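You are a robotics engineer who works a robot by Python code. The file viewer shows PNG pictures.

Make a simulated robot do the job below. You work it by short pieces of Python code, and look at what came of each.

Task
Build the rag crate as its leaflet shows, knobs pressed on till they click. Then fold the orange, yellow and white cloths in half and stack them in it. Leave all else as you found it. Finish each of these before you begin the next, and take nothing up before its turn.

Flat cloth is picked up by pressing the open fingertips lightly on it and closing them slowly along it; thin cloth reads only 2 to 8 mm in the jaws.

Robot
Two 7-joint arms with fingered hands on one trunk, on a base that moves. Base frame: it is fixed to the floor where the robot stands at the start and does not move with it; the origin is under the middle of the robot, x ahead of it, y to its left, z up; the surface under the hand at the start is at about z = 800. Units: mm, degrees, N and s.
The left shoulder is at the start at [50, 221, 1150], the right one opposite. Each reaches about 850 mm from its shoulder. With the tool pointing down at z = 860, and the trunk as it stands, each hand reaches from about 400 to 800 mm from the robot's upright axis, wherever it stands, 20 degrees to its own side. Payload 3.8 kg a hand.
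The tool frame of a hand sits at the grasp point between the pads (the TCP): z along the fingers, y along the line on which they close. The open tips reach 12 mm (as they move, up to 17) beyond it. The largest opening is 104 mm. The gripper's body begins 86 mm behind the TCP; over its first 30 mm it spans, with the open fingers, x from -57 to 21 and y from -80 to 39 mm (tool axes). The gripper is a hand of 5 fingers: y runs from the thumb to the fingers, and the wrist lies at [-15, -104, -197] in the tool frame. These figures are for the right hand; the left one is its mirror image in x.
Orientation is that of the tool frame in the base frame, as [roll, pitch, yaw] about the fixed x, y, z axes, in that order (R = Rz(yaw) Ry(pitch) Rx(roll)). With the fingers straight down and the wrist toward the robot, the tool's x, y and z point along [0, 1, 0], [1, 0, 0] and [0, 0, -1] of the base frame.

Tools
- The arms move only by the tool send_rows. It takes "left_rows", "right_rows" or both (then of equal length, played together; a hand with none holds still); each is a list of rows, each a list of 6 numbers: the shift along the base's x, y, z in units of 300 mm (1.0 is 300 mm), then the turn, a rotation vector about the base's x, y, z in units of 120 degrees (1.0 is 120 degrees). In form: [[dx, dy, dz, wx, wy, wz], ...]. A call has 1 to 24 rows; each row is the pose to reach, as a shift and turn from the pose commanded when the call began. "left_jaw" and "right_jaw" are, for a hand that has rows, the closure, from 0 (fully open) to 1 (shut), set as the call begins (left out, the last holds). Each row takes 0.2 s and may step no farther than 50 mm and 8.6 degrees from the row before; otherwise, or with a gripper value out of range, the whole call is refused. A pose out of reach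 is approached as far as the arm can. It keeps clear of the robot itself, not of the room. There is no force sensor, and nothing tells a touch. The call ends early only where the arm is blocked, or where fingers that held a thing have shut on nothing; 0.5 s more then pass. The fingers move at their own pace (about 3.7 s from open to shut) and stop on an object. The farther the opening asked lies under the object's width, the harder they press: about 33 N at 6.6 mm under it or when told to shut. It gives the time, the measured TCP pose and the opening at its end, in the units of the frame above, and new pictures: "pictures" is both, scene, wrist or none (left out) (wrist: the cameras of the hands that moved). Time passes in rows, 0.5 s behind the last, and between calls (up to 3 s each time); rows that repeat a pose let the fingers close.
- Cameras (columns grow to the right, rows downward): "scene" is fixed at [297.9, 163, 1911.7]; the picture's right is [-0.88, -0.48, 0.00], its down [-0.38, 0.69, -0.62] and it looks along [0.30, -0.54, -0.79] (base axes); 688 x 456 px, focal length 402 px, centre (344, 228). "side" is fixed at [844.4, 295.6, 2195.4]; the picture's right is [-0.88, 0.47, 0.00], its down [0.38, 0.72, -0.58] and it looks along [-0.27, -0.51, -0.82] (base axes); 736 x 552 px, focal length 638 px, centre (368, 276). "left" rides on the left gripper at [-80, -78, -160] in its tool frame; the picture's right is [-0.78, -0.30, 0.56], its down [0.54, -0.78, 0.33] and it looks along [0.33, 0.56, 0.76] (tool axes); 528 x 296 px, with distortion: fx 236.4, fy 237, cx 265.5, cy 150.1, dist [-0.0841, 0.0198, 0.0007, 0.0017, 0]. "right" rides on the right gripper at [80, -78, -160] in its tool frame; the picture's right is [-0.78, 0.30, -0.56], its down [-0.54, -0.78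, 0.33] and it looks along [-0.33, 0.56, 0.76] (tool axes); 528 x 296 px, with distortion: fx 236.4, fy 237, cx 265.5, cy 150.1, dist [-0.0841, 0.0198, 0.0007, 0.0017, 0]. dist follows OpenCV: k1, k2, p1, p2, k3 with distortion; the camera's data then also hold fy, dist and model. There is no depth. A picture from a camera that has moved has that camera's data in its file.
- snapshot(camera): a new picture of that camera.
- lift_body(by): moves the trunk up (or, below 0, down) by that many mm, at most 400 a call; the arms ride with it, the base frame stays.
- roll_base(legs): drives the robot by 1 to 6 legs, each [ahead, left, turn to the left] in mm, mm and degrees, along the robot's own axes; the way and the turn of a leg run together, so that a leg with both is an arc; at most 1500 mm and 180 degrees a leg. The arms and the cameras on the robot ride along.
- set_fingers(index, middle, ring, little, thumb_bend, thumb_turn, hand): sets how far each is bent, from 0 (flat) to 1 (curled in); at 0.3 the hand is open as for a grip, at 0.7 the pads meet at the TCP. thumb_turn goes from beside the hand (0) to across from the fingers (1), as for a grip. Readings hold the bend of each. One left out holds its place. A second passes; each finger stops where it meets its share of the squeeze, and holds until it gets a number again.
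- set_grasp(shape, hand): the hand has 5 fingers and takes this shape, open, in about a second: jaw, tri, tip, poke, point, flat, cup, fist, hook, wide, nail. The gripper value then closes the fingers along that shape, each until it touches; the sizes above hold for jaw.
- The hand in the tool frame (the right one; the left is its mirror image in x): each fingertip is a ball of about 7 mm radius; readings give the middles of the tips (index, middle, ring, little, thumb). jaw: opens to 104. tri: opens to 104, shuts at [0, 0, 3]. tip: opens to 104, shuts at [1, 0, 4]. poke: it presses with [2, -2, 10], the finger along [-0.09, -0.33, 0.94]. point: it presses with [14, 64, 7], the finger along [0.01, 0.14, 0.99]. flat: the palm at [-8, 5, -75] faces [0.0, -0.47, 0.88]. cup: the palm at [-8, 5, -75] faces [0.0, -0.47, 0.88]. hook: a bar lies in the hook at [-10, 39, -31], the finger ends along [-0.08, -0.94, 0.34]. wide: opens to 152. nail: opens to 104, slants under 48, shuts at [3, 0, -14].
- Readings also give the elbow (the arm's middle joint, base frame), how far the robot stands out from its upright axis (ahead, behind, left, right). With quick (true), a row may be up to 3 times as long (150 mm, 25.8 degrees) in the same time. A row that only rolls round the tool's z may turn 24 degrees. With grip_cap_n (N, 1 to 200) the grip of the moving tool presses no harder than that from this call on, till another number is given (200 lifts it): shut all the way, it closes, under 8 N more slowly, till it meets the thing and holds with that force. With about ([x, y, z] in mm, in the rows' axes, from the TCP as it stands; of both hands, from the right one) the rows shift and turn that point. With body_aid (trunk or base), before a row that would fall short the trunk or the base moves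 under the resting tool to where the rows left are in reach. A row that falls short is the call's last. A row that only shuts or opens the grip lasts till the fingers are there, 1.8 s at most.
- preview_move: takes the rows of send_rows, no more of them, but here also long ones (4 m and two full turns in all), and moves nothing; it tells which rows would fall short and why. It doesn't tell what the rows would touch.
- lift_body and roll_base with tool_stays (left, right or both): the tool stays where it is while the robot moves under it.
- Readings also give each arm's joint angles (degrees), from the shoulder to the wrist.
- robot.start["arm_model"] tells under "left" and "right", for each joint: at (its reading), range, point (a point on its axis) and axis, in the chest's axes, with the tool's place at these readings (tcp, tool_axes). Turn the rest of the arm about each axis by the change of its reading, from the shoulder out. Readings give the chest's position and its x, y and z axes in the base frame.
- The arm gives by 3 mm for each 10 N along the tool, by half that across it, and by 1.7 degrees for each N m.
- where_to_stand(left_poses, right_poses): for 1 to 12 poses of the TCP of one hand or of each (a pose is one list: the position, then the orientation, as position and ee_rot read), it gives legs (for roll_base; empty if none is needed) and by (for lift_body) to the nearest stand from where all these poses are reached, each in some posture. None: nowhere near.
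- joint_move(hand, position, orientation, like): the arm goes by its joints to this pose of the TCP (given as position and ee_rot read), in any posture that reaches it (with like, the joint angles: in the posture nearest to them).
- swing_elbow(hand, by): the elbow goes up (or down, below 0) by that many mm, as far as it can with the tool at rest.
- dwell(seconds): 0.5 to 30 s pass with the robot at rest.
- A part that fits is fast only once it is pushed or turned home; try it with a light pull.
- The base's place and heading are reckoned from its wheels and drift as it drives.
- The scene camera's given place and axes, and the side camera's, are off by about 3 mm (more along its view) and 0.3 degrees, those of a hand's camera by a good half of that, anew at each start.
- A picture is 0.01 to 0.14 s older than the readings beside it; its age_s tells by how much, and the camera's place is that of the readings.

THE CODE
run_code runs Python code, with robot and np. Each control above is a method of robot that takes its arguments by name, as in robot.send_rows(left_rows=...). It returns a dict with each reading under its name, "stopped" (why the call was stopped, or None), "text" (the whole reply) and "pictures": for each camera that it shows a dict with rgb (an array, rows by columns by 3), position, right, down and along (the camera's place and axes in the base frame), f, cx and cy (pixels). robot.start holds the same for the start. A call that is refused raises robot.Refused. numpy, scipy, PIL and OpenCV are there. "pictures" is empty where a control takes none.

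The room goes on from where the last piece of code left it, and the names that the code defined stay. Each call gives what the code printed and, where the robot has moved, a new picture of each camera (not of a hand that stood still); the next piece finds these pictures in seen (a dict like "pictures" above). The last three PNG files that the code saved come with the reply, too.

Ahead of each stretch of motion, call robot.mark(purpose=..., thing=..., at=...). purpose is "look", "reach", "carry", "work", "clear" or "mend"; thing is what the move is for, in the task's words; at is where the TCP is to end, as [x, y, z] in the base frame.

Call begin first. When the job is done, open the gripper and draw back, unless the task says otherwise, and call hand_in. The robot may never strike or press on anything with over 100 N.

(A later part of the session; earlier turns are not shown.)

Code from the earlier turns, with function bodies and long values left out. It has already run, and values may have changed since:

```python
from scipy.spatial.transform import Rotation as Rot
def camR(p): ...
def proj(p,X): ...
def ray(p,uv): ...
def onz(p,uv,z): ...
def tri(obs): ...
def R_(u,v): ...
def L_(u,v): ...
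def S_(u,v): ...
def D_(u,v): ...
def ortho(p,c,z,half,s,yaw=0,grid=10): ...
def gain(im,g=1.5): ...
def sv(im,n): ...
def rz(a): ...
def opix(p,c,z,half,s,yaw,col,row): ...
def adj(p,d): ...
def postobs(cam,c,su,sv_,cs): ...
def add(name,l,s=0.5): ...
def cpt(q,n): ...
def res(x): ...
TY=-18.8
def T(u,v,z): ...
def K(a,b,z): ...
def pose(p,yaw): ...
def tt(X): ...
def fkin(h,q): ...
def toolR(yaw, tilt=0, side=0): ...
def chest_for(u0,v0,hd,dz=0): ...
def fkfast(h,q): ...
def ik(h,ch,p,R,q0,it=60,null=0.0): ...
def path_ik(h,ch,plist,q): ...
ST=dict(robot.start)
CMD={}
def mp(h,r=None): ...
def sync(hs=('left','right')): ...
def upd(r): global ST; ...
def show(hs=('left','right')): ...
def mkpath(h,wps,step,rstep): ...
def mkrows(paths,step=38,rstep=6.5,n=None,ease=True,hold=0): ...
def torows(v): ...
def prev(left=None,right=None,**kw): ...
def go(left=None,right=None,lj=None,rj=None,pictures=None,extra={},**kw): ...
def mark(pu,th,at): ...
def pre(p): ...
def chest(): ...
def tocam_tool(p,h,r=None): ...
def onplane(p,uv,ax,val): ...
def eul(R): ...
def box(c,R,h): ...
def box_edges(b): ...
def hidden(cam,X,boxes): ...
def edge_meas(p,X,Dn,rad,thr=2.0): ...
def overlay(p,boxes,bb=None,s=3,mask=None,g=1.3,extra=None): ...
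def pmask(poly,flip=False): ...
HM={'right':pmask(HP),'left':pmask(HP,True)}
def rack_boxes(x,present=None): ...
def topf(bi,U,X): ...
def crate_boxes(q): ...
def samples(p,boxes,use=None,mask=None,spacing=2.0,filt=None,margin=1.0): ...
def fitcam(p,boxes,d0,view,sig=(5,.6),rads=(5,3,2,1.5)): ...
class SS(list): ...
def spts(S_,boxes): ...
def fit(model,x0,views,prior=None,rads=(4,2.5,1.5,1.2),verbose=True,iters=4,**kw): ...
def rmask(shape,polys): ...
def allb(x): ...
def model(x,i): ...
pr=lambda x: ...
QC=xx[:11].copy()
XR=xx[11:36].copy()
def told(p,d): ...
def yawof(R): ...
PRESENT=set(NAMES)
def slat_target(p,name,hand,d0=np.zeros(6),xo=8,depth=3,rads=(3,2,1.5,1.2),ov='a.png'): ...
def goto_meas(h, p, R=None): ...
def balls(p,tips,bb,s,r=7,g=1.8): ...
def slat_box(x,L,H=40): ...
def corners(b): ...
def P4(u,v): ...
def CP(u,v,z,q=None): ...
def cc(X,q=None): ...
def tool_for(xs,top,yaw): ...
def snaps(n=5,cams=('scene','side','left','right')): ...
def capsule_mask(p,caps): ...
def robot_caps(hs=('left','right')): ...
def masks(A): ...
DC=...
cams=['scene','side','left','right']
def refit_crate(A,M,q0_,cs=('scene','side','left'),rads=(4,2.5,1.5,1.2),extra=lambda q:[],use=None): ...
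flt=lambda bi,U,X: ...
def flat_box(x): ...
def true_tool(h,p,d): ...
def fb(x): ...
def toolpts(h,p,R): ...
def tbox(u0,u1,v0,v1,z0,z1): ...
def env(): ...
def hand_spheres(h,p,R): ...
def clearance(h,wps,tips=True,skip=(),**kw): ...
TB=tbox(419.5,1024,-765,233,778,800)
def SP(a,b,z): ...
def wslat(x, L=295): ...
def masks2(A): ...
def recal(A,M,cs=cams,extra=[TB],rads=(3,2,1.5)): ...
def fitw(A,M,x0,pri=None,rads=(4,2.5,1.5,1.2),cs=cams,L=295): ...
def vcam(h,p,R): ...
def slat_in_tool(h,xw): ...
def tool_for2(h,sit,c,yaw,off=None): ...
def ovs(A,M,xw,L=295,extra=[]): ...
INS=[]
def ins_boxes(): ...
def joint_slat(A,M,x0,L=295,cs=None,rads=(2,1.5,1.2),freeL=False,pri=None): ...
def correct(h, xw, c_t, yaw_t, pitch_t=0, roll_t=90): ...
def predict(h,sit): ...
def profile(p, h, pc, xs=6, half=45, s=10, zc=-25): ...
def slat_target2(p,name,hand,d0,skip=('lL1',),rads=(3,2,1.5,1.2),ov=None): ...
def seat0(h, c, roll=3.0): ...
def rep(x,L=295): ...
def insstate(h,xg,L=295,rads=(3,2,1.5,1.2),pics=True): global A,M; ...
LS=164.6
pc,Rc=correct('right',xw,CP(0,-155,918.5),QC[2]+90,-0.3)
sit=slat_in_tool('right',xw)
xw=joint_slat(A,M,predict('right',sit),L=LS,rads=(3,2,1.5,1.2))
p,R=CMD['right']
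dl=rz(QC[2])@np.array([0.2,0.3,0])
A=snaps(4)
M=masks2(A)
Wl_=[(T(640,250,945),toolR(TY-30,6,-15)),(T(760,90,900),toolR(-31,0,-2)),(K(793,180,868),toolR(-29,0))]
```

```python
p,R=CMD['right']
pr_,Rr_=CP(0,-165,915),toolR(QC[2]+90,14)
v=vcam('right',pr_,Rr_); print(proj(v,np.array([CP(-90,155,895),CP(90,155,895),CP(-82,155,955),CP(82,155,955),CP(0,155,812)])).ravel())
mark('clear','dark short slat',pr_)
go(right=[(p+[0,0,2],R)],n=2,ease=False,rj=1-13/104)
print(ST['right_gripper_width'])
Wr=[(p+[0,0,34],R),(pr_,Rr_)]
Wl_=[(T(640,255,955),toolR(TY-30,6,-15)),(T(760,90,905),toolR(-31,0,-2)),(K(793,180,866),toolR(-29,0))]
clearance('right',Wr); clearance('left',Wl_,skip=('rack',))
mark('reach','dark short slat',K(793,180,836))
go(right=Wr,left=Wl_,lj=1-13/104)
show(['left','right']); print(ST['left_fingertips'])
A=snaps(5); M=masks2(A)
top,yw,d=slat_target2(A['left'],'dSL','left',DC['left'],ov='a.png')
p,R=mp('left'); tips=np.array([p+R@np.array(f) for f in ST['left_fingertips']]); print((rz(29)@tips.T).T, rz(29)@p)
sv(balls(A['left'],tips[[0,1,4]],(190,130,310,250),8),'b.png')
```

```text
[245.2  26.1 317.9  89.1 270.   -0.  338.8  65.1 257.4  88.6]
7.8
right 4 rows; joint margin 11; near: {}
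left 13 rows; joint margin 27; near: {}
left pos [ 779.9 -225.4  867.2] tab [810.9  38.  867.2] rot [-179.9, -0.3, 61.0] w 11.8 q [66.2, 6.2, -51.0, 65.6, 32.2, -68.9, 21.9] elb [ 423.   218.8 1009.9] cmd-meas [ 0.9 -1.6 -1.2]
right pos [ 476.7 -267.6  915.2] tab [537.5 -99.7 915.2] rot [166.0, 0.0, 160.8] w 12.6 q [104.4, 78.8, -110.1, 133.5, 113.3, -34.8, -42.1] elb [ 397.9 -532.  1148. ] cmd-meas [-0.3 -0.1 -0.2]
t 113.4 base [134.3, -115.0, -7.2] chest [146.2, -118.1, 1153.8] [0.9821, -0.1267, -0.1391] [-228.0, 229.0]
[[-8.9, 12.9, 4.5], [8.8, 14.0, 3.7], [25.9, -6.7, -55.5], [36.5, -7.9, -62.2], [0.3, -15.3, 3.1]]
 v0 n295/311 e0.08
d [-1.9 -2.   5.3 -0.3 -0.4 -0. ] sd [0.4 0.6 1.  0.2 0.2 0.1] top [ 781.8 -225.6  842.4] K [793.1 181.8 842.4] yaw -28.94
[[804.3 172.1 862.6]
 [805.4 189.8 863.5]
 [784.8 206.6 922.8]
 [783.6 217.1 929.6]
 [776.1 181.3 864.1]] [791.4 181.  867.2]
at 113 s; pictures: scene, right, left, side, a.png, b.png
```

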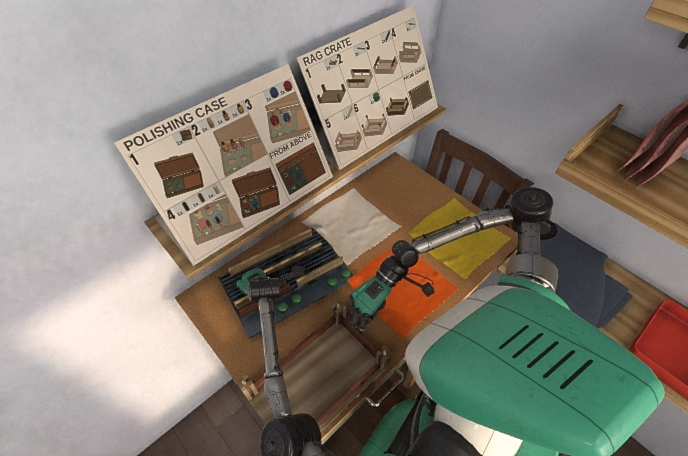

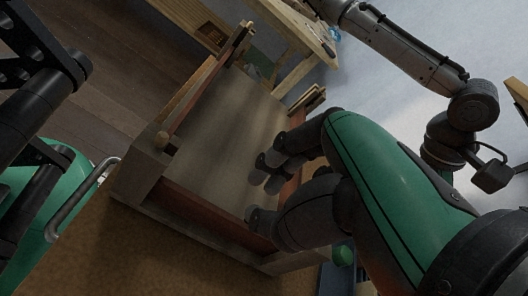

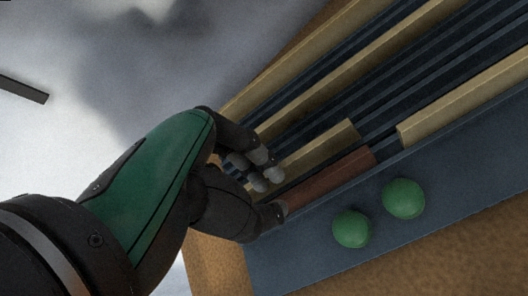

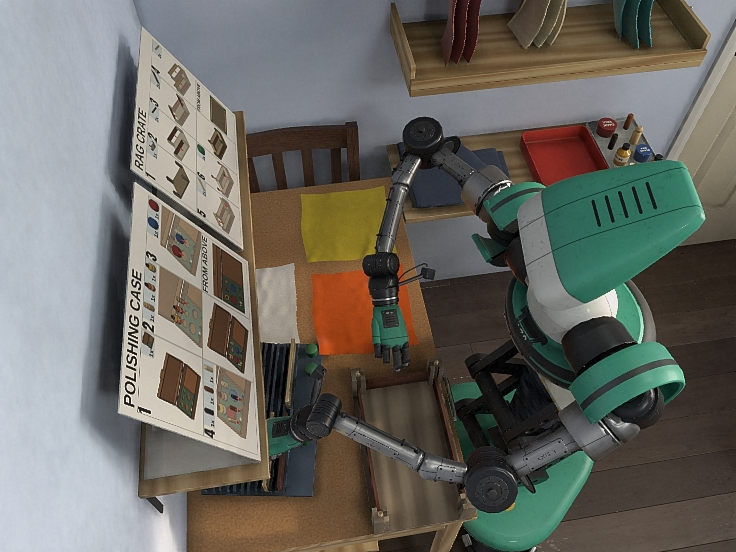

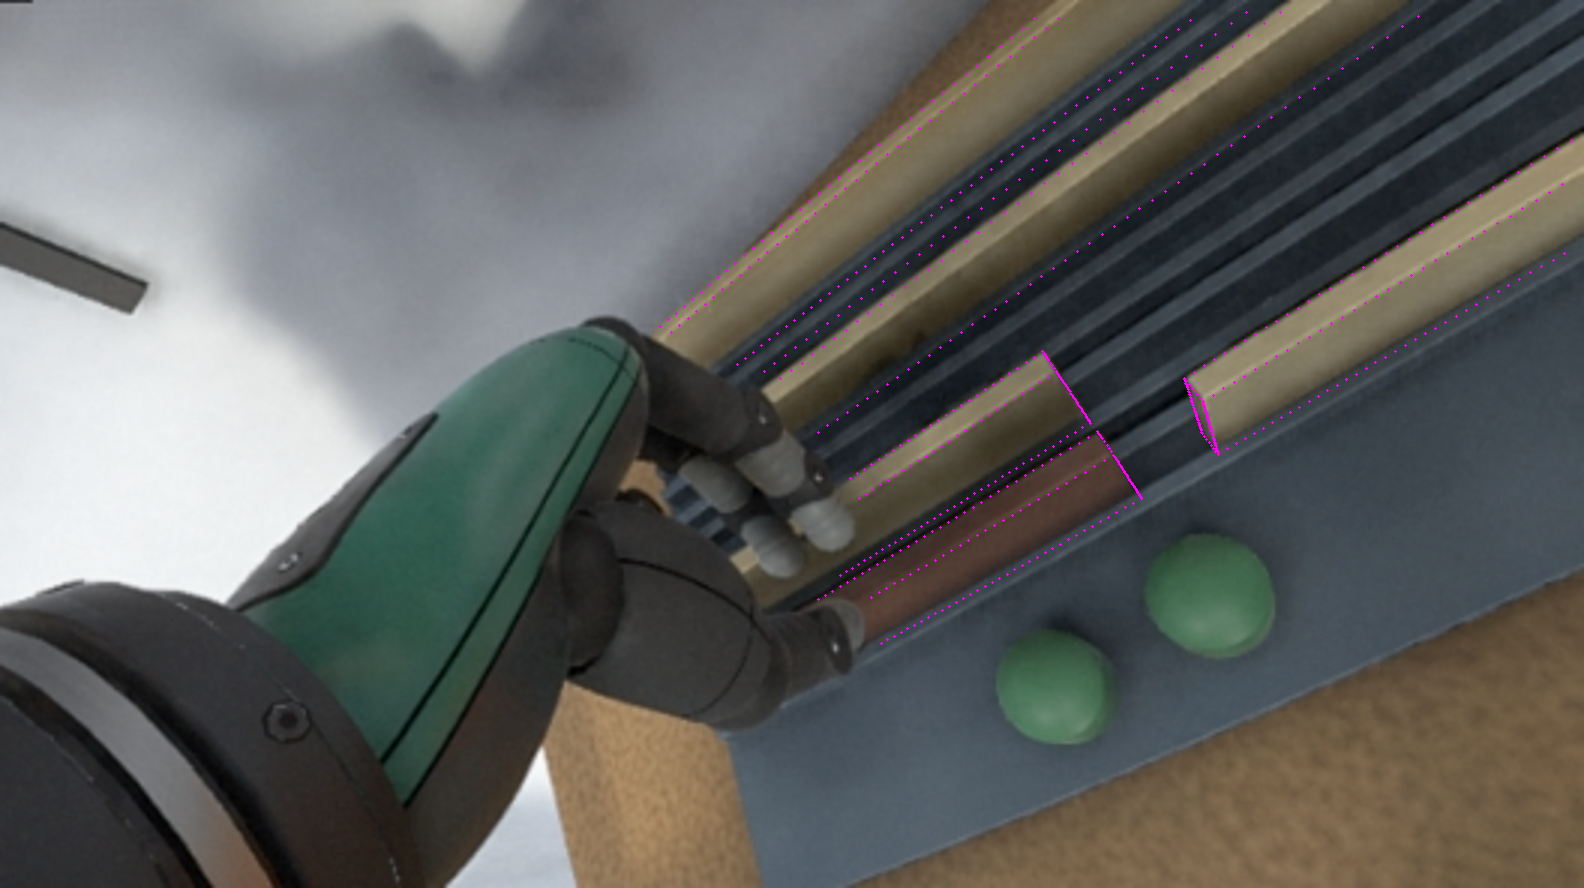

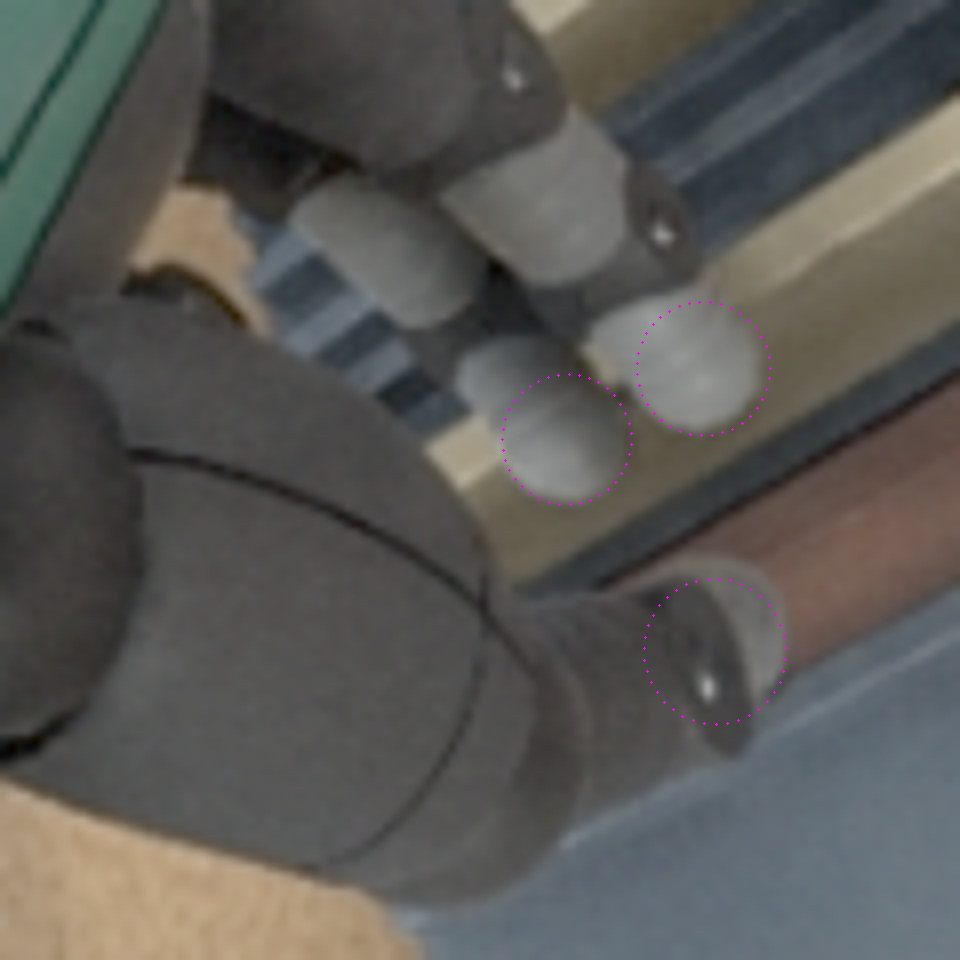

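```python
Rg=toolR(-29,4)
tgt=K(791.3,182.5,839.8)
e0=CMD['left'][0]-mp('left')[0]
go(left=[(K(791.3,182.5,857)+e0*[.6,.6,0],Rg)],n=2,ease=False)
show(['left']); e1=CMD['left'][0]-mp('left')[0]; print(rz(29)@mp('left')[0])
go(left=[(tgt+e1*[1,1,0],Rg)],step=7)
show(['left']); print(rz(29)@mp('left')[0],ST['left_fingertips'])
A1=snaps(4,('left',)); top,yw,d=slat_target2(A1['left'],'dSL','left',d,ov='a.png')
```

```text
left pos [ 779.8 -223.9  857.6] tab [810.4  39.3 857.6] rot [176.0, 0.0, 61.1] w 11.8 q [62.7, 8.8, -51.3, 70.2, 29.3, -64.9, 23.9] elb [410.6 230.7 994.9] cmd-meas [ 1.3 -1.1 -0.6]
t 114.2 base [134.3, -115.0, -7.2] chest [146.2, -118.5, 1153.9] [0.9821, -0.1267, -0.1393] [-228.0, 229.0]
[790.6 182.2 857.6]
left pos [ 781.1 -224.3  844.4] tab [811.7  39.4 844.4] rot [175.5, -0.1, 61.0] w 12.0 q [61.7, 8.5, -51.6, 68.8, 28.4, -62.5, 23.8] elb [408.4 227.7 991. ] cmd-meas [ 0.8 -0.8 -4.6]
t 115.2 base [134.3, -114.9, -7.1] chest [144.8, -118.2, 1153.9] [0.9823, -0.1267, -0.138] [-228.0, 229.0]
[791.9 182.5 844.4] [[-8.9, 12.9, 4.5], [8.8, 13.4, 4.0], [25.9, -6.7, -55.5], [36.6, -8.1, -62.1], [0.3, -15.3, 3.1]]
 v0 n255/281 e0.19
d [-2.2 -1.7  3.9 -0.4 -0.6  0.2] sd [0.4 0.6 1.  0.2 0.2 0.1] top [ 781.8 -226.2  843.3] K [793.4 181.2 843.3] yaw -29.14
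at 115 s; pictures: scene, left, side, a.png
```

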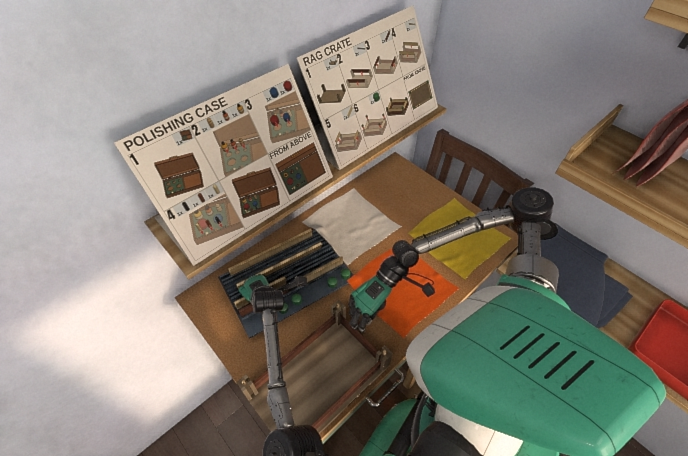

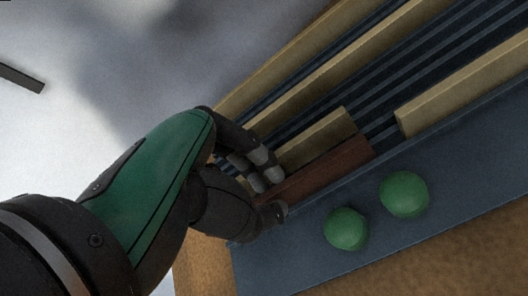

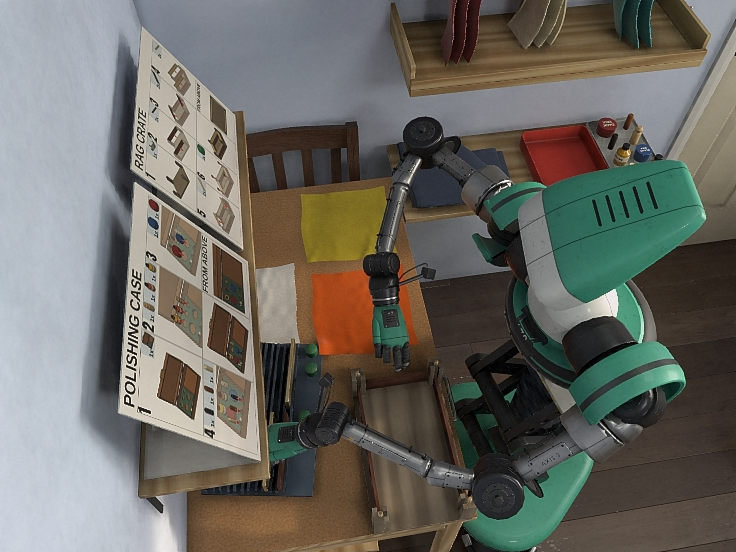

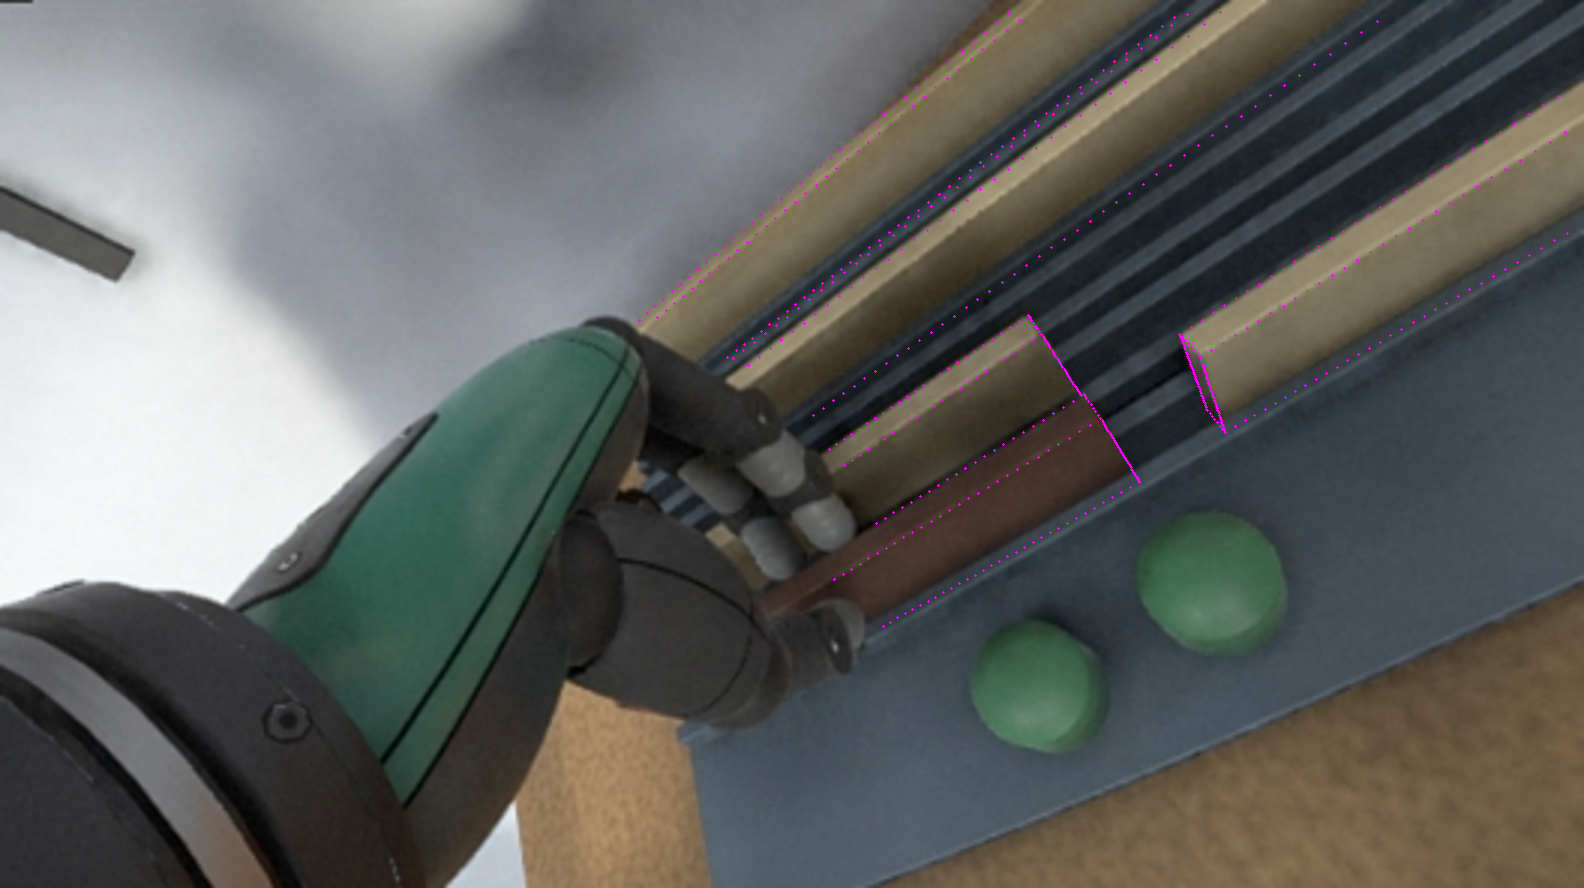

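```python
MOUNT={'left':np.array([0.5,-2.7,-4.]),'right':np.array([0,2.,1.])}
c0=rz(29)@CMD['left'][0]; print(c0)
go(left=[(K(c0[0]-3.2,c0[1],842.5),Rg)],n=1,ease=False)
show(['left'])
go(left=[(K(c0[0]-2.6,c0[1],835.3),Rg)],n=6,ease=False,lj=1.0,extra=dict(grip_cap_n=3))
show(['left']); print(rz(29)@mp('left')[0],ST['left_fingertips'])
A1=snaps(4,('left',)); top,yw,d=slat_target2(A1['left'],'dSL','left',d,skip=('lL1','dSL'),ov='a.png')
```

```text
[793.  182.2 839.8]
left pos [ 778.5 -223.   844.7] tab [808.8  39.8 844.7] rot [175.6, -0.2, 61.0] w 11.8 q [61.8, 9.4, -52.7, 69.9, 29.0, -62.8, 24.7] elb [407.6 232.8 991.8] cmd-meas [ 0.6 -0.5 -2.2]
t 115.8 base [134.3, -115.0, -7.2] chest [145.6, -118.3, 1154.6] [0.9823, -0.1268, -0.1379] [-228.0, 229.0]
left pos [ 778.9 -223.5  843.6] tab [809.4  39.4 843.6] rot [175.0, -0.2, 61.0] w 4.0 q [61.6, 9.3, -52.7, 69.7, 28.6, -61.9, 24.8] elb [407.  231.6 990.9] cmd-meas [ 0.7 -0.3 -8.3]
t 117.2 base [134.3, -114.9, -7.1] chest [144.3, -117.8, 1154.8] [0.9825, -0.1267, -0.1368] [-228.0, 229.0]
[789.6 182.1 843.6] [[-8.1, 8.6, 4.3], [8.2, 7.7, 3.4], [25.3, -5.8, -60.4], [37.2, -7.2, -66.4], [-1.0, -10.0, 3.4]]
 v0 n184/218 e0.19
d [-2.8 -1.4  4.6 -0.3 -0.5  0.3] sd [0.5 0.7 1.2 0.2 0.2 0.2] top [ 782.6 -227.   842.6] K [794.5 180.9 842.6] yaw -29.31
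at 117 s; pictures: scene, left, side, a.png
```

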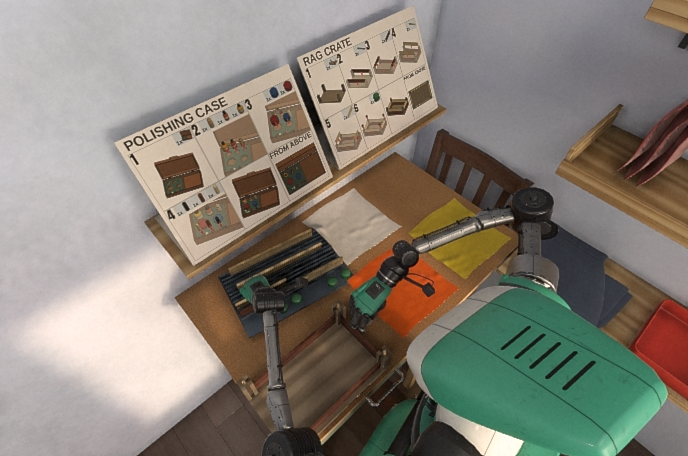

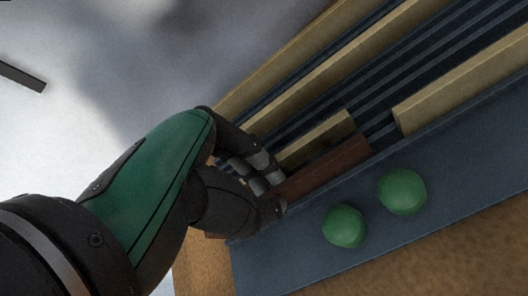

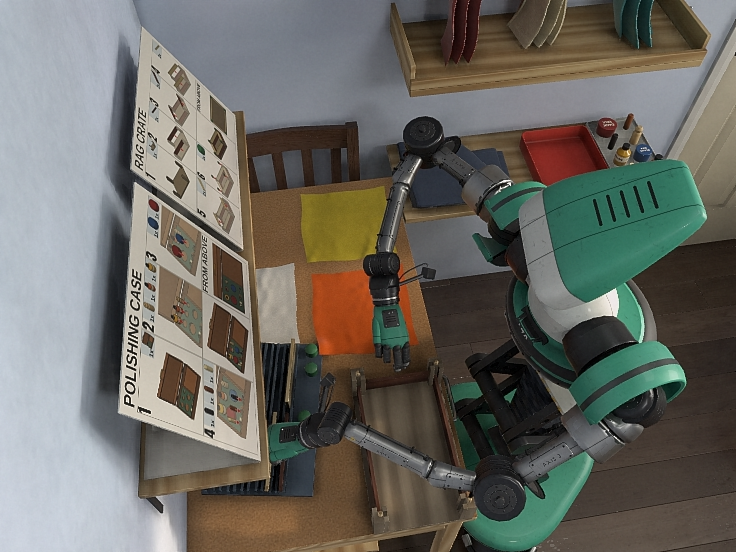

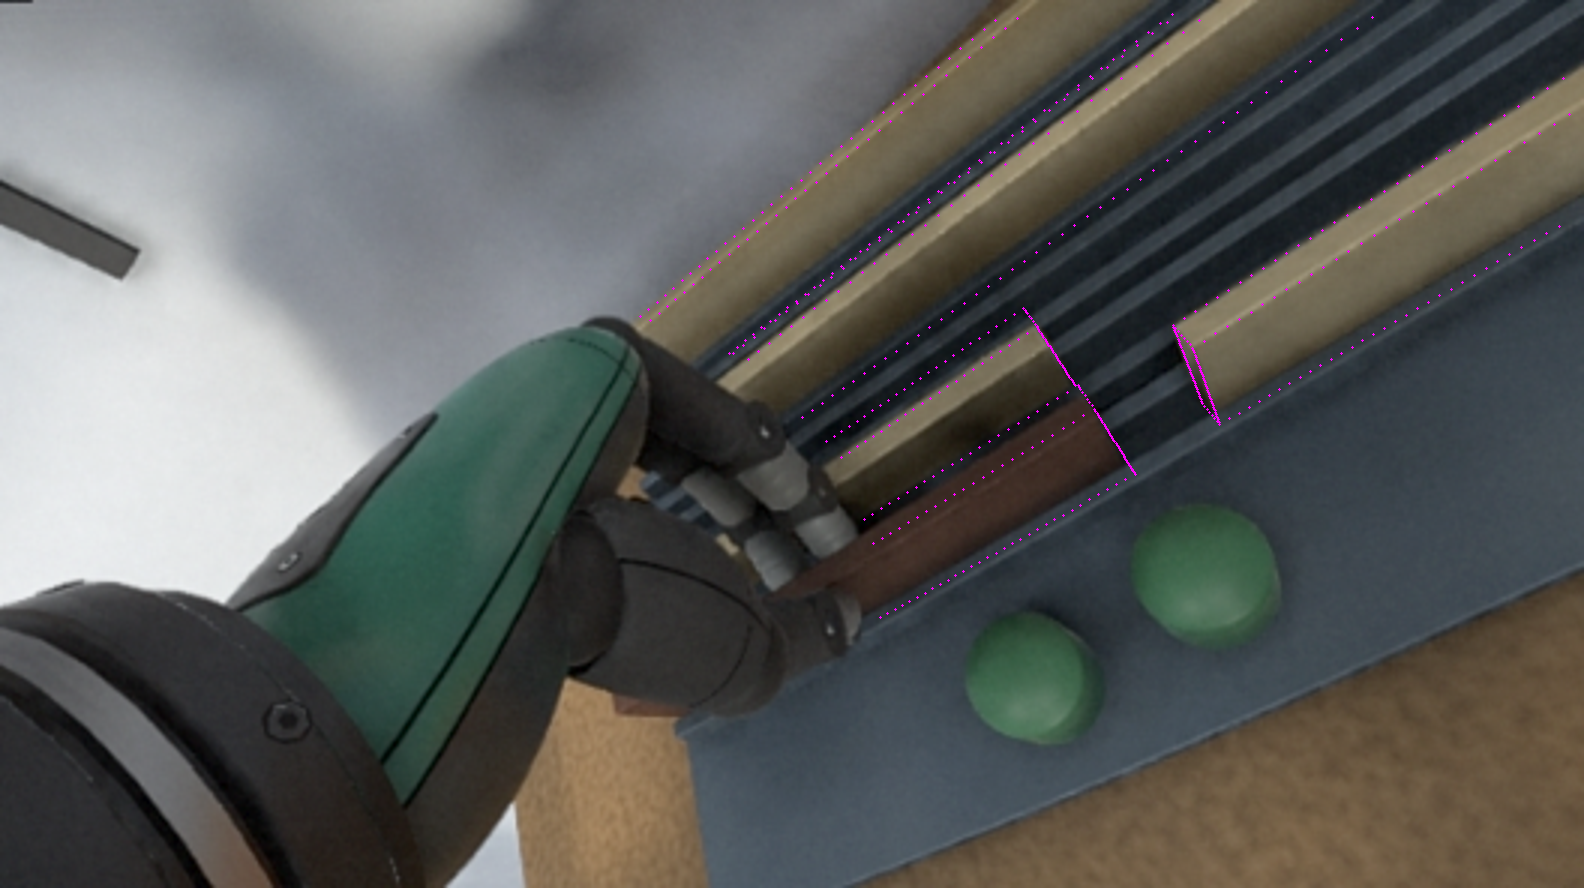

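```python
mark('mend','dark short slat',K(787,182,836))
c0=rz(29)@CMD['left'][0]
go(left=[(K(c0[0]-1.5,c0[1],844.8),toolR(-29,7)),(K(c0[0]-4.5,c0[1],844),toolR(-29,12))],n=3,ease=False)
show(['left']); print(rz(29)@mp('left')[0],ST['left_fingertips'])
A1=snaps(3,('left',)); sv(overlay(adj(A1['left'],d),rack_boxes(XR,PRESENT),(180,60,460,260),5,HM['left'],g=2),'a.png')
```

```text
left pos [ 775.  -221.2  844.6] tab [804.9  40.4 844.6] rot [167.9, -0.1, 61.0] w 3.8 q [56.7, 13.5, -52.6, 78.3, 22.5, -57.1, 29.3] elb [387.2 250.1 972. ] cmd-meas [ 0.7 -0.5 -0.6]
t 118.3 base [134.3, -115.0, -7.2] chest [146.0, -118.5, 1154.7] [0.9822, -0.1267, -0.1386] [-228.0, 229.0]
[785.1 182.3 844.6] [[-8.1, 8.6, 4.3], [8.9, 9.0, 3.8], [25.3, -5.8, -60.4], [37.2, -7.2, -66.4], [-0.1, -9.9, 2.5]]
at 118 s; pictures: scene, left, side, a.png
```

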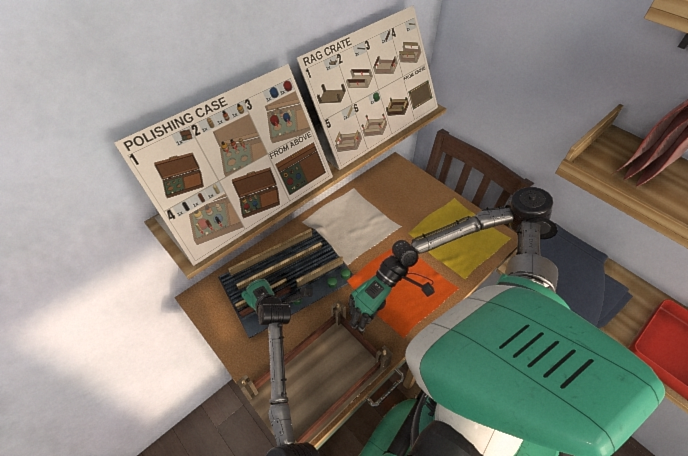

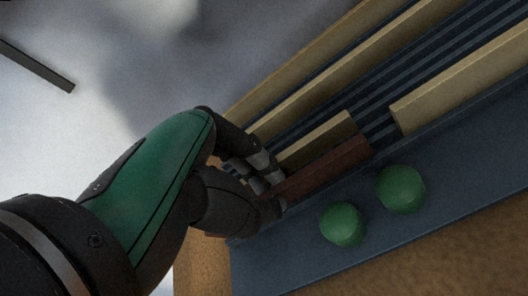

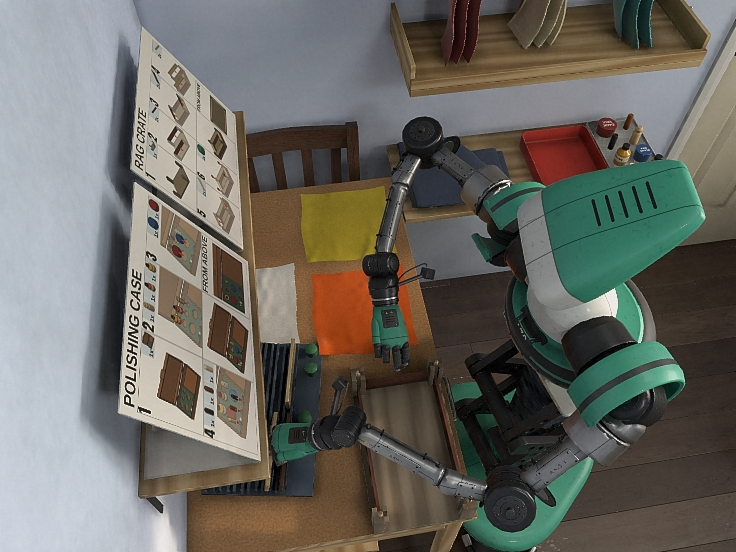

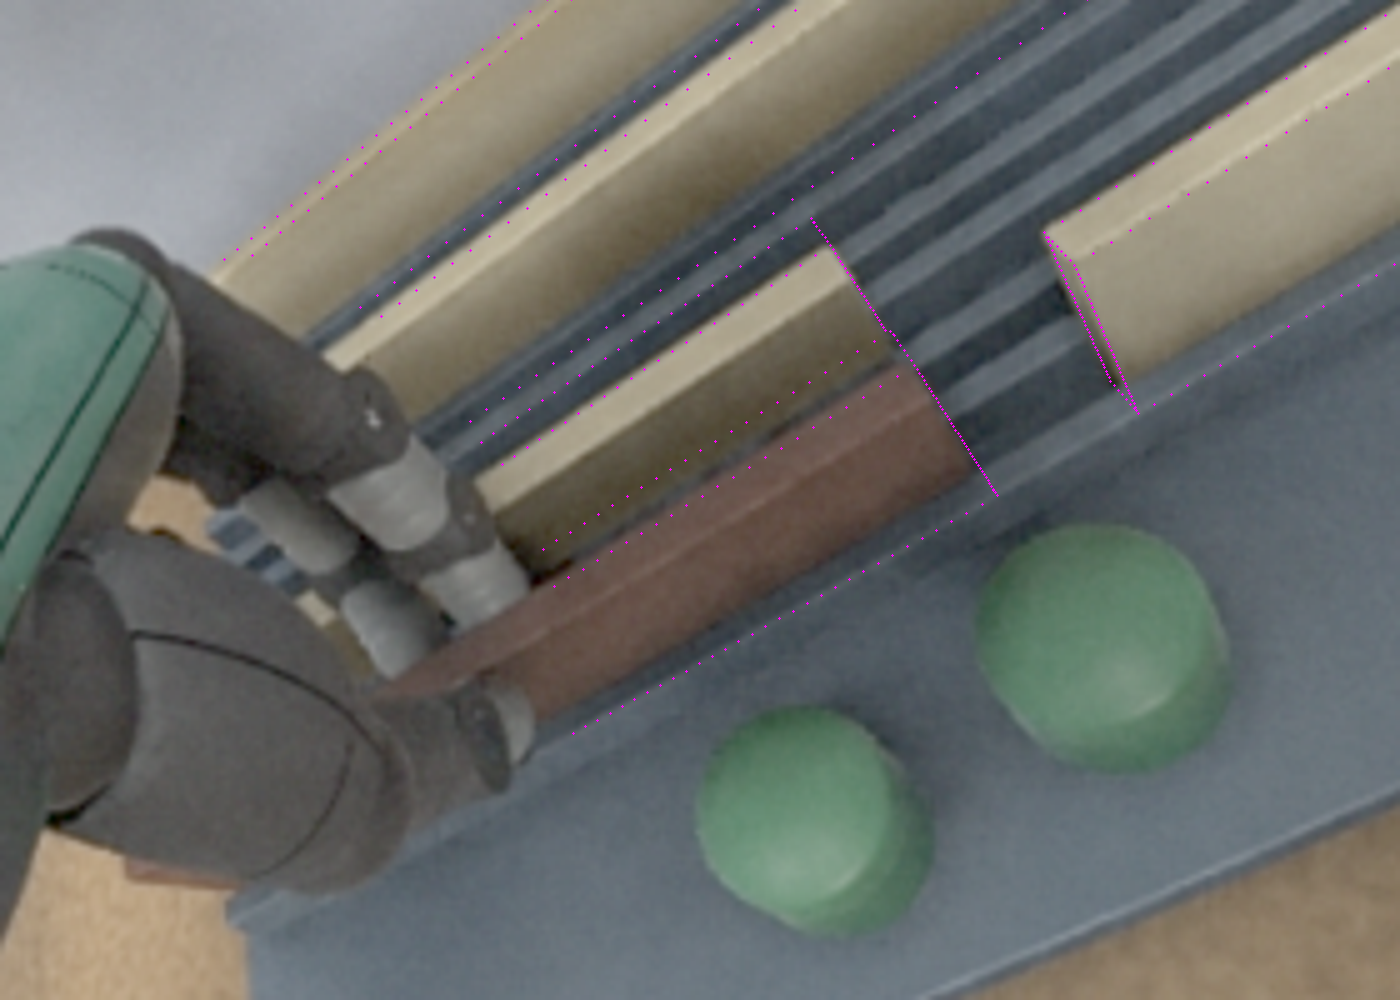

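```python
c0=rz(29)@CMD['left'][0]
mark('reach','dark short slat',K(787,182,836))
go(left=[(K(c0[0]+1.0,c0[1],835.5),toolR(-29,12))],n=4,ease=False)
show(['left']); print(rz(29)@mp('left')[0],ST['left_fingertips'])
A1=snaps(3,('left',)); sv(overlay(adj(A1['left'],d),rack_boxes(XR,PRESENT),(180,60,460,260),5,HM['left'],g=2),'a.png')
```

```text
left pos [ 775.8 -221.3  838.3] tab [805.7  40.5 838.3] rot [167.8, -0.2, 61.0] w 4.0 q [56.3, 13.3, -52.8, 77.4, 22.1, -56.1, 29.2] elb [385.8 247.6 970. ] cmd-meas [ 0.8 -0.8 -2.8]
t 119.5 base [134.3, -115.0, -7.2] chest [145.6, -118.2, 1154.7] [0.9823, -0.1267, -0.138] [-228.0, 229.0]
[785.8 182.6 838.3] [[-8.1, 8.6, 4.3], [9.2, 9.9, 3.9], [25.3, -5.8, -60.4], [37.2, -7.2, -66.4], [-0.1, -9.9, 2.5]]
at 120 s; pictures: scene, left, side, a.png
```

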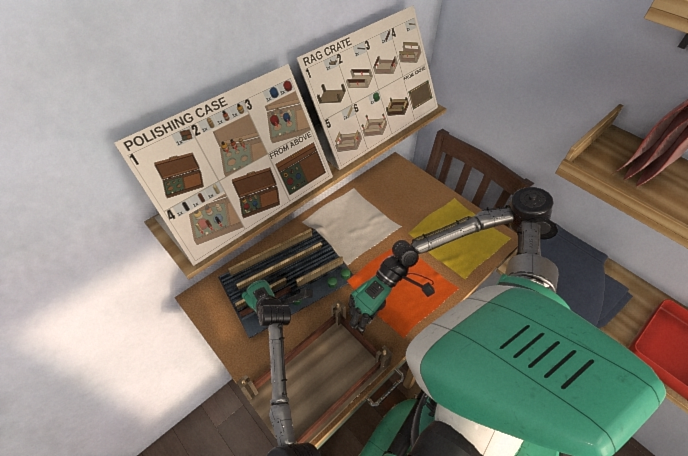

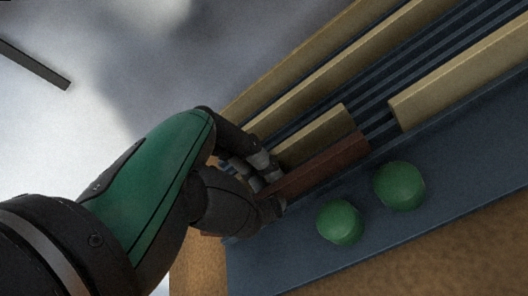

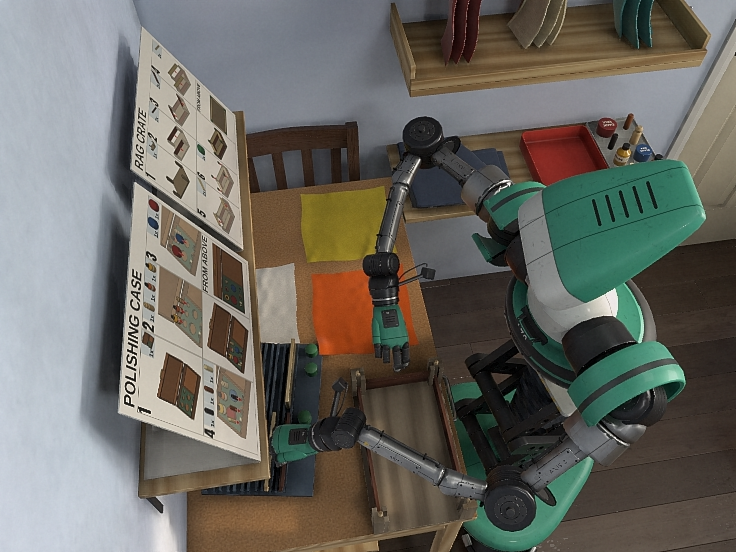

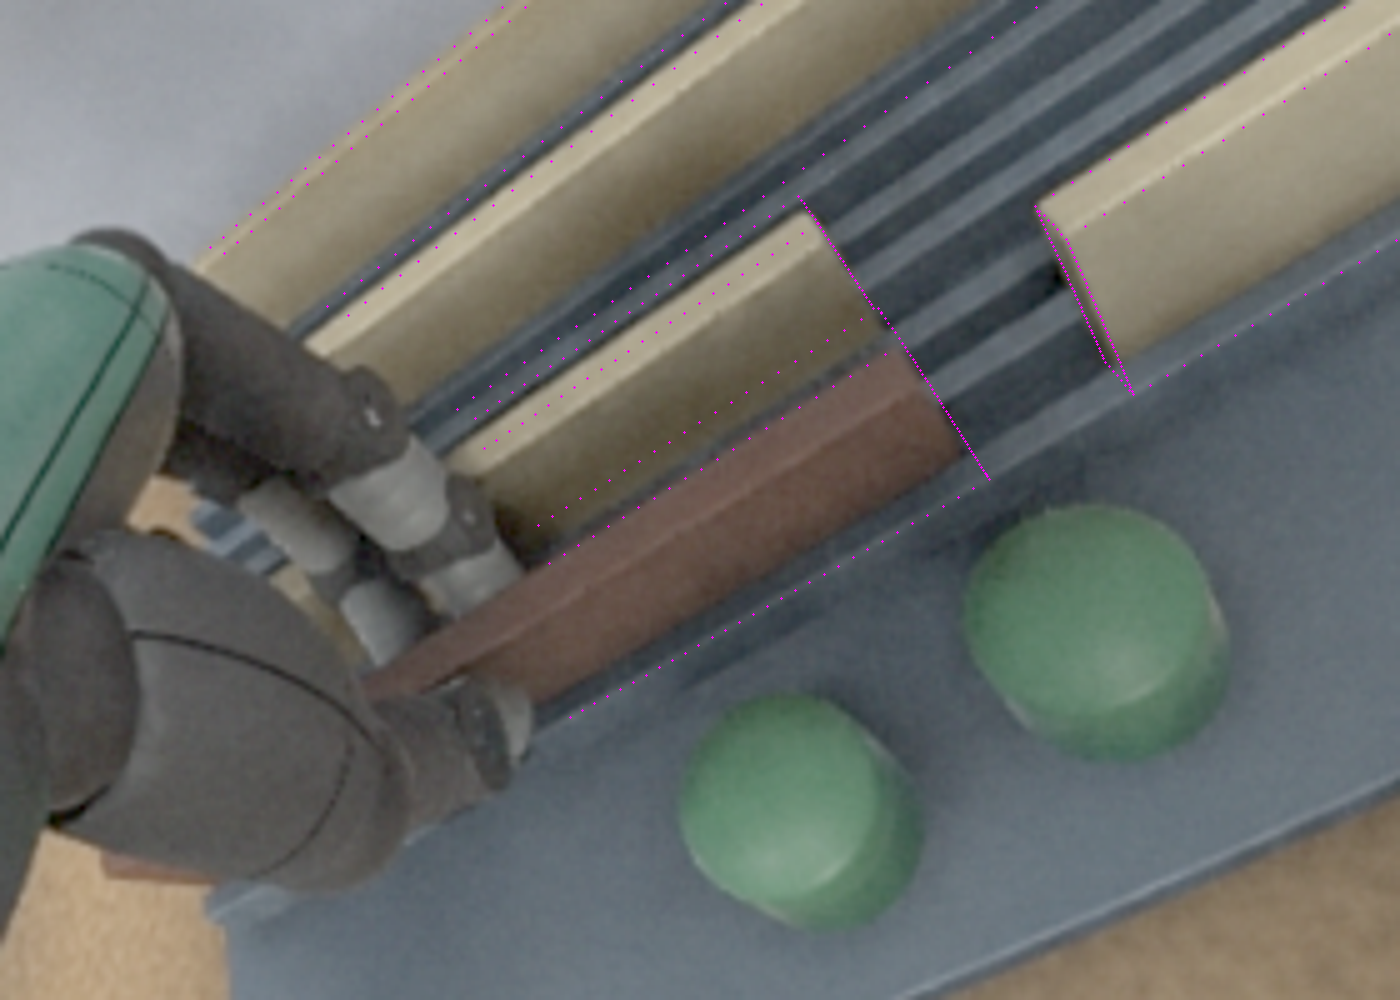

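```python
mark('carry','dark short slat',CP(0,155,842))
c0=rz(29)@CMD['left'][0]
go(left=[(K(c0[0],c0[1],837),toolR(-29,12))],n=2,ease=False,lj=1.0,extra=dict(grip_cap_n=16))
r=go(left=[(K(c0[0]-2.5,c0[1],853),toolR(-29,11)),(K(c0[0]-10,c0[1],890),toolR(-29,4))],step=14,rstep=3)
PRESENT.discard('dSL')
show(['left']); print(ST['left_fingertips'])
A=snaps(4); M=masks2(A); DC['left']=d.copy()
x0=predict('left',seat0('left',[-1,2.2,15],0))
xw=fitw(A,M,x0,pri=lambda x:(x-x0)/np.array([2,2,2,2,4,2]),cs=('left',),rads=(3,2,1.5,1.2),L=LS)
sit=slat_in_tool('left',xw); print(sit[0], np.degrees(Rot.from_matrix(sit[1]@seat0('left',[0,0,0],0)[1].T).as_rotvec()))
sv(overlay(adj(A['left'],DC['left']),[wslat(xw,LS)],(180,60,460,260),5,M['left'],g=2),'a.png')
```

```text
left pos [ 767.4 -216.2  890.1] tab [796.1  42.6 890.1] rot [176.2, 0.0, 61.2] w 3.8 q [63.4, 11.2, -50.3, 76.9, 30.5, -70.4, 25.4] elb [ 409.6  243.2 1000. ] cmd-meas [ 0.4 -1.1 -0.1]
t 121.9 base [134.3, -115.0, -7.2] chest [146.1, -118.4, 1154.7] [0.9822, -0.1267, -0.1385] [-228.0, 229.0]
[[-8.5, 8.4, 4.0], [9.5, 8.6, 4.1], [24.9, -5.2, -64.7], [37.2, -6.3, -70.4], [0.0, -9.6, 3.5]]
 v0 n79/105 e0.20
[-1.2  1.9 14.9] [ 2.  -0.7  0.8]
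at 122 s; pictures: scene, left, side, a.png
```

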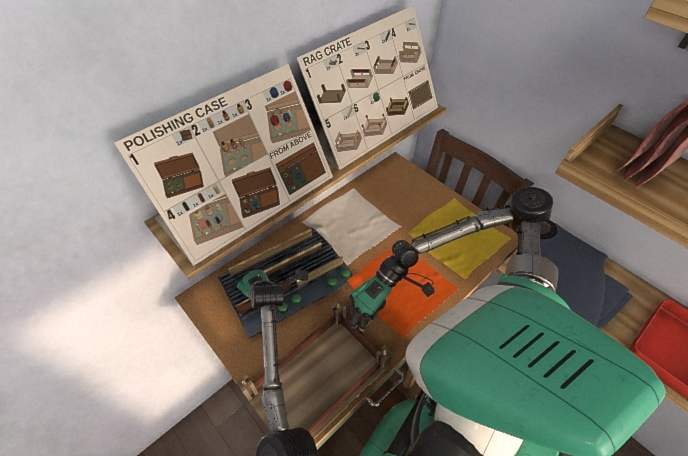

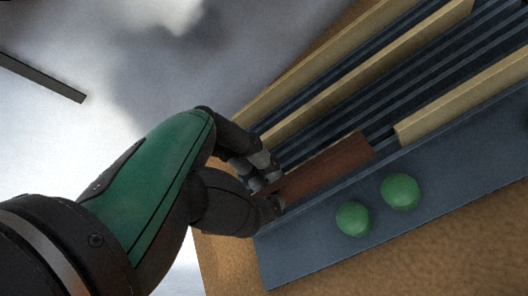

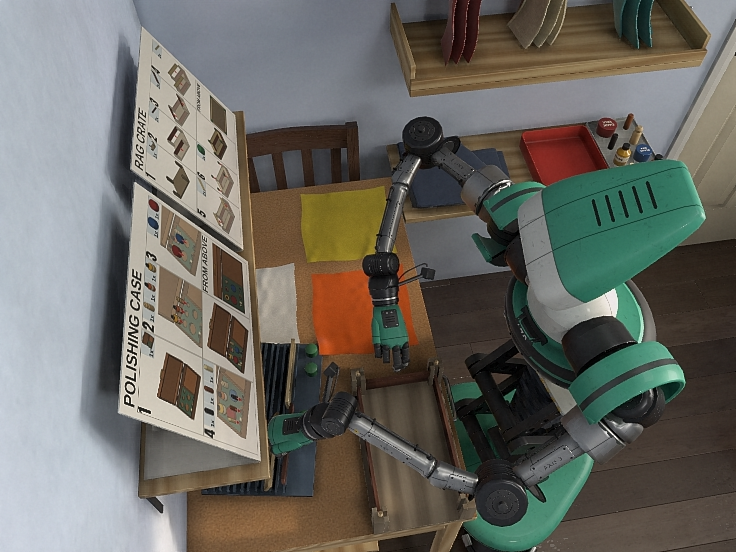

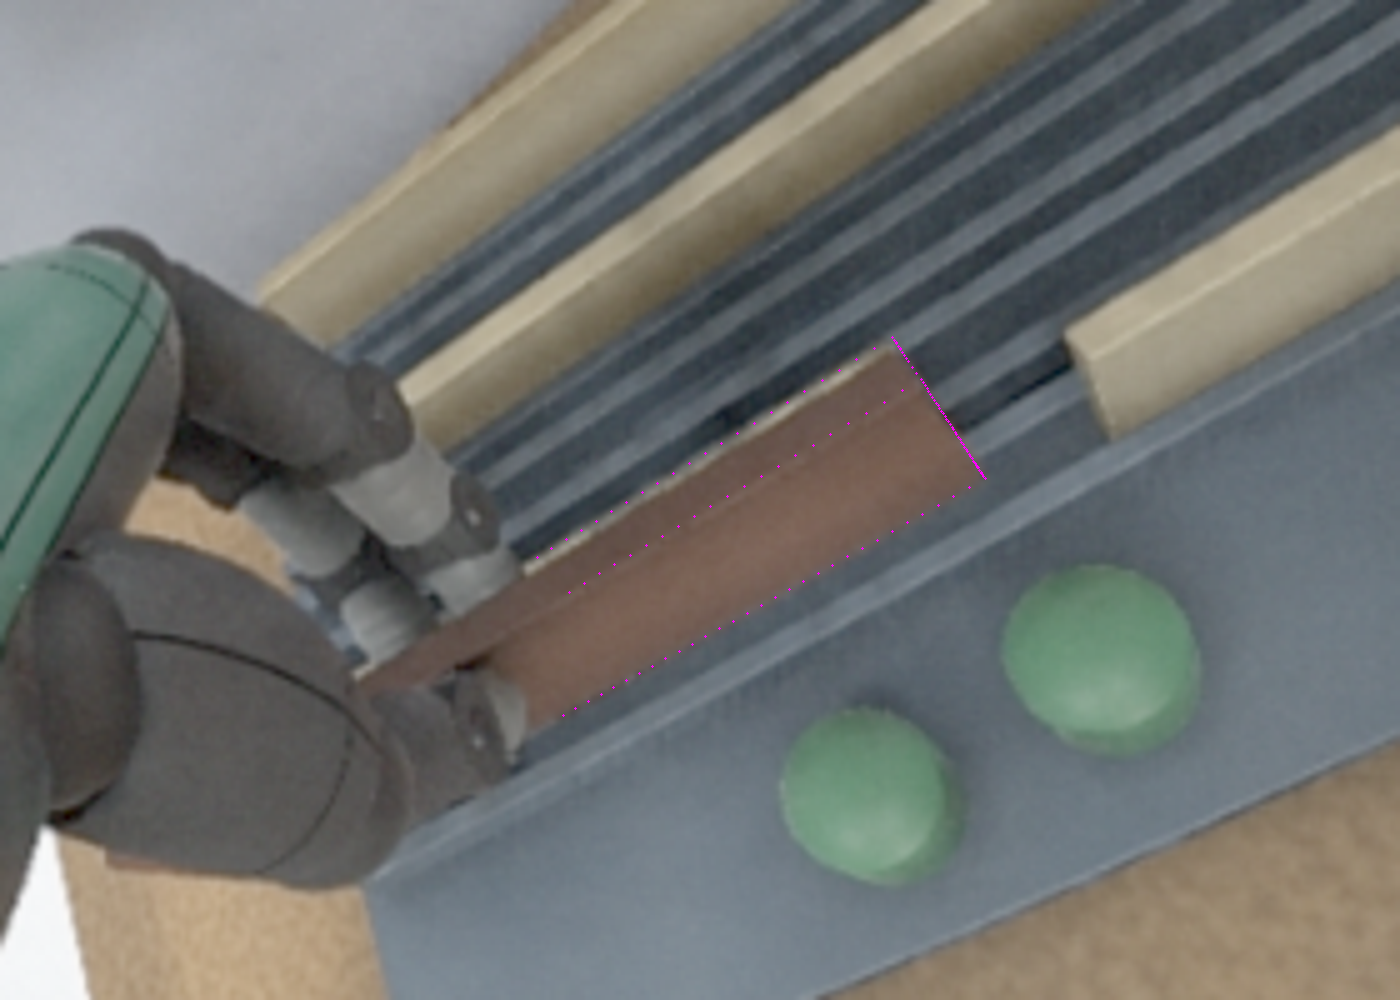

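```python
sit=seat0('left',[-1.2,1.6,14.9],0.5)
pt,Rt=tool_for2('left',sit,CP(0,155,936),QC[2]-90); print(pt,eul(Rt))
Wc=[(T(745,105,945),toolR(-50)),(T(630,195,958),toolR(-88)),(pt,Rt)]
clearance('left',Wc,skip=('rack',)); prev(left=Wc,step=32)
r=go(left=Wc,step=32)
show(['left']); print(ST['left_fingertips'])
A=snaps(5); M=masks2(A)
xw=predict('left',sit)
recal(A,M,cams,extra=[wslat(xw,LS),TB]+ins_boxes(),rads=(5,4,3,2,1.5))
xw=predict('left',sit); xw=joint_slat(A,M,xw,L=LS,rads=(3,2,1.5,1.2)); ovs(A,M,xw,LS,extra=ins_boxes())
```

```text
[584.4  37.5 945.3] [179.59829881313365, 0.6034096073550779, -19.434004793504073]
left 14 rows; joint margin 21; near: {}
14 rows: every row is in reach
left fingertips at the last pose, as now bent (base frame): [[572.0, 34.0, 942.0], [589.0, 27.0, 942.0], [609.0, 35.0, 1011.0], [621.0, 32.0, 1016.0], [586.0, 47.0, 943.0]]
left pos [582.8  39.1 945.6] tab [539.1 224.8 945.6] rot [179.5, 0.5, -19.6] w 4.0 q [46.0, 52.2, -25.3, 105.7, 100.9, -99.0, -60.6] elb [ 260.9  405.9 1017.9] cmd-meas [ 1.6 -1.6 -0.3]
t 125.1 base [134.3, -115.0, -7.2] chest [145.6, -118.2, 1155.4] [0.9824, -0.1268, -0.1373] [-228.0, 229.0]
[[-8.5, 8.4, 4.0], [10.1, 9.6, 4.1], [25.1, -3.5, -65.3], [37.2, -6.3, -70.4], [0.0, -9.6, 3.5]]
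 v0 n1299/1374 e0.24
   scene [ 1.6 -0.5 -0.2 -0.1 -0.2 -0.2]
 v0 n1133/1219 e0.24
   side [-0.4  0.1  0.2  0.  -0.2 -0.1]
 v0 n875/974 e0.23
   left [ 0.4 -0.7  3.6 -0.4 -0.4  0.1]
 v0 n793/875 e0.15
   right [-1.6  4.5 -1.1 -0.5 -0.1  0.7]
 v0 n1192/1303 e0.17 v1 n1309/1463 e0.20 v2 n1106/1278 e0.19 v3 n1222/1323 e0.17
centre [  0.87 158.21 936.02] dyaw -0.74 roll 88.74 pitch -0.85 L 164.6 sd [0.13 0.14 0.17 0.12 0.25 0.14 0.05]
 bottom ends [ 82.84 156.71 914.81] [-81.71 158.83 917.25]
at 125 s; pictures: scene, left, side, a.png, b.png
```

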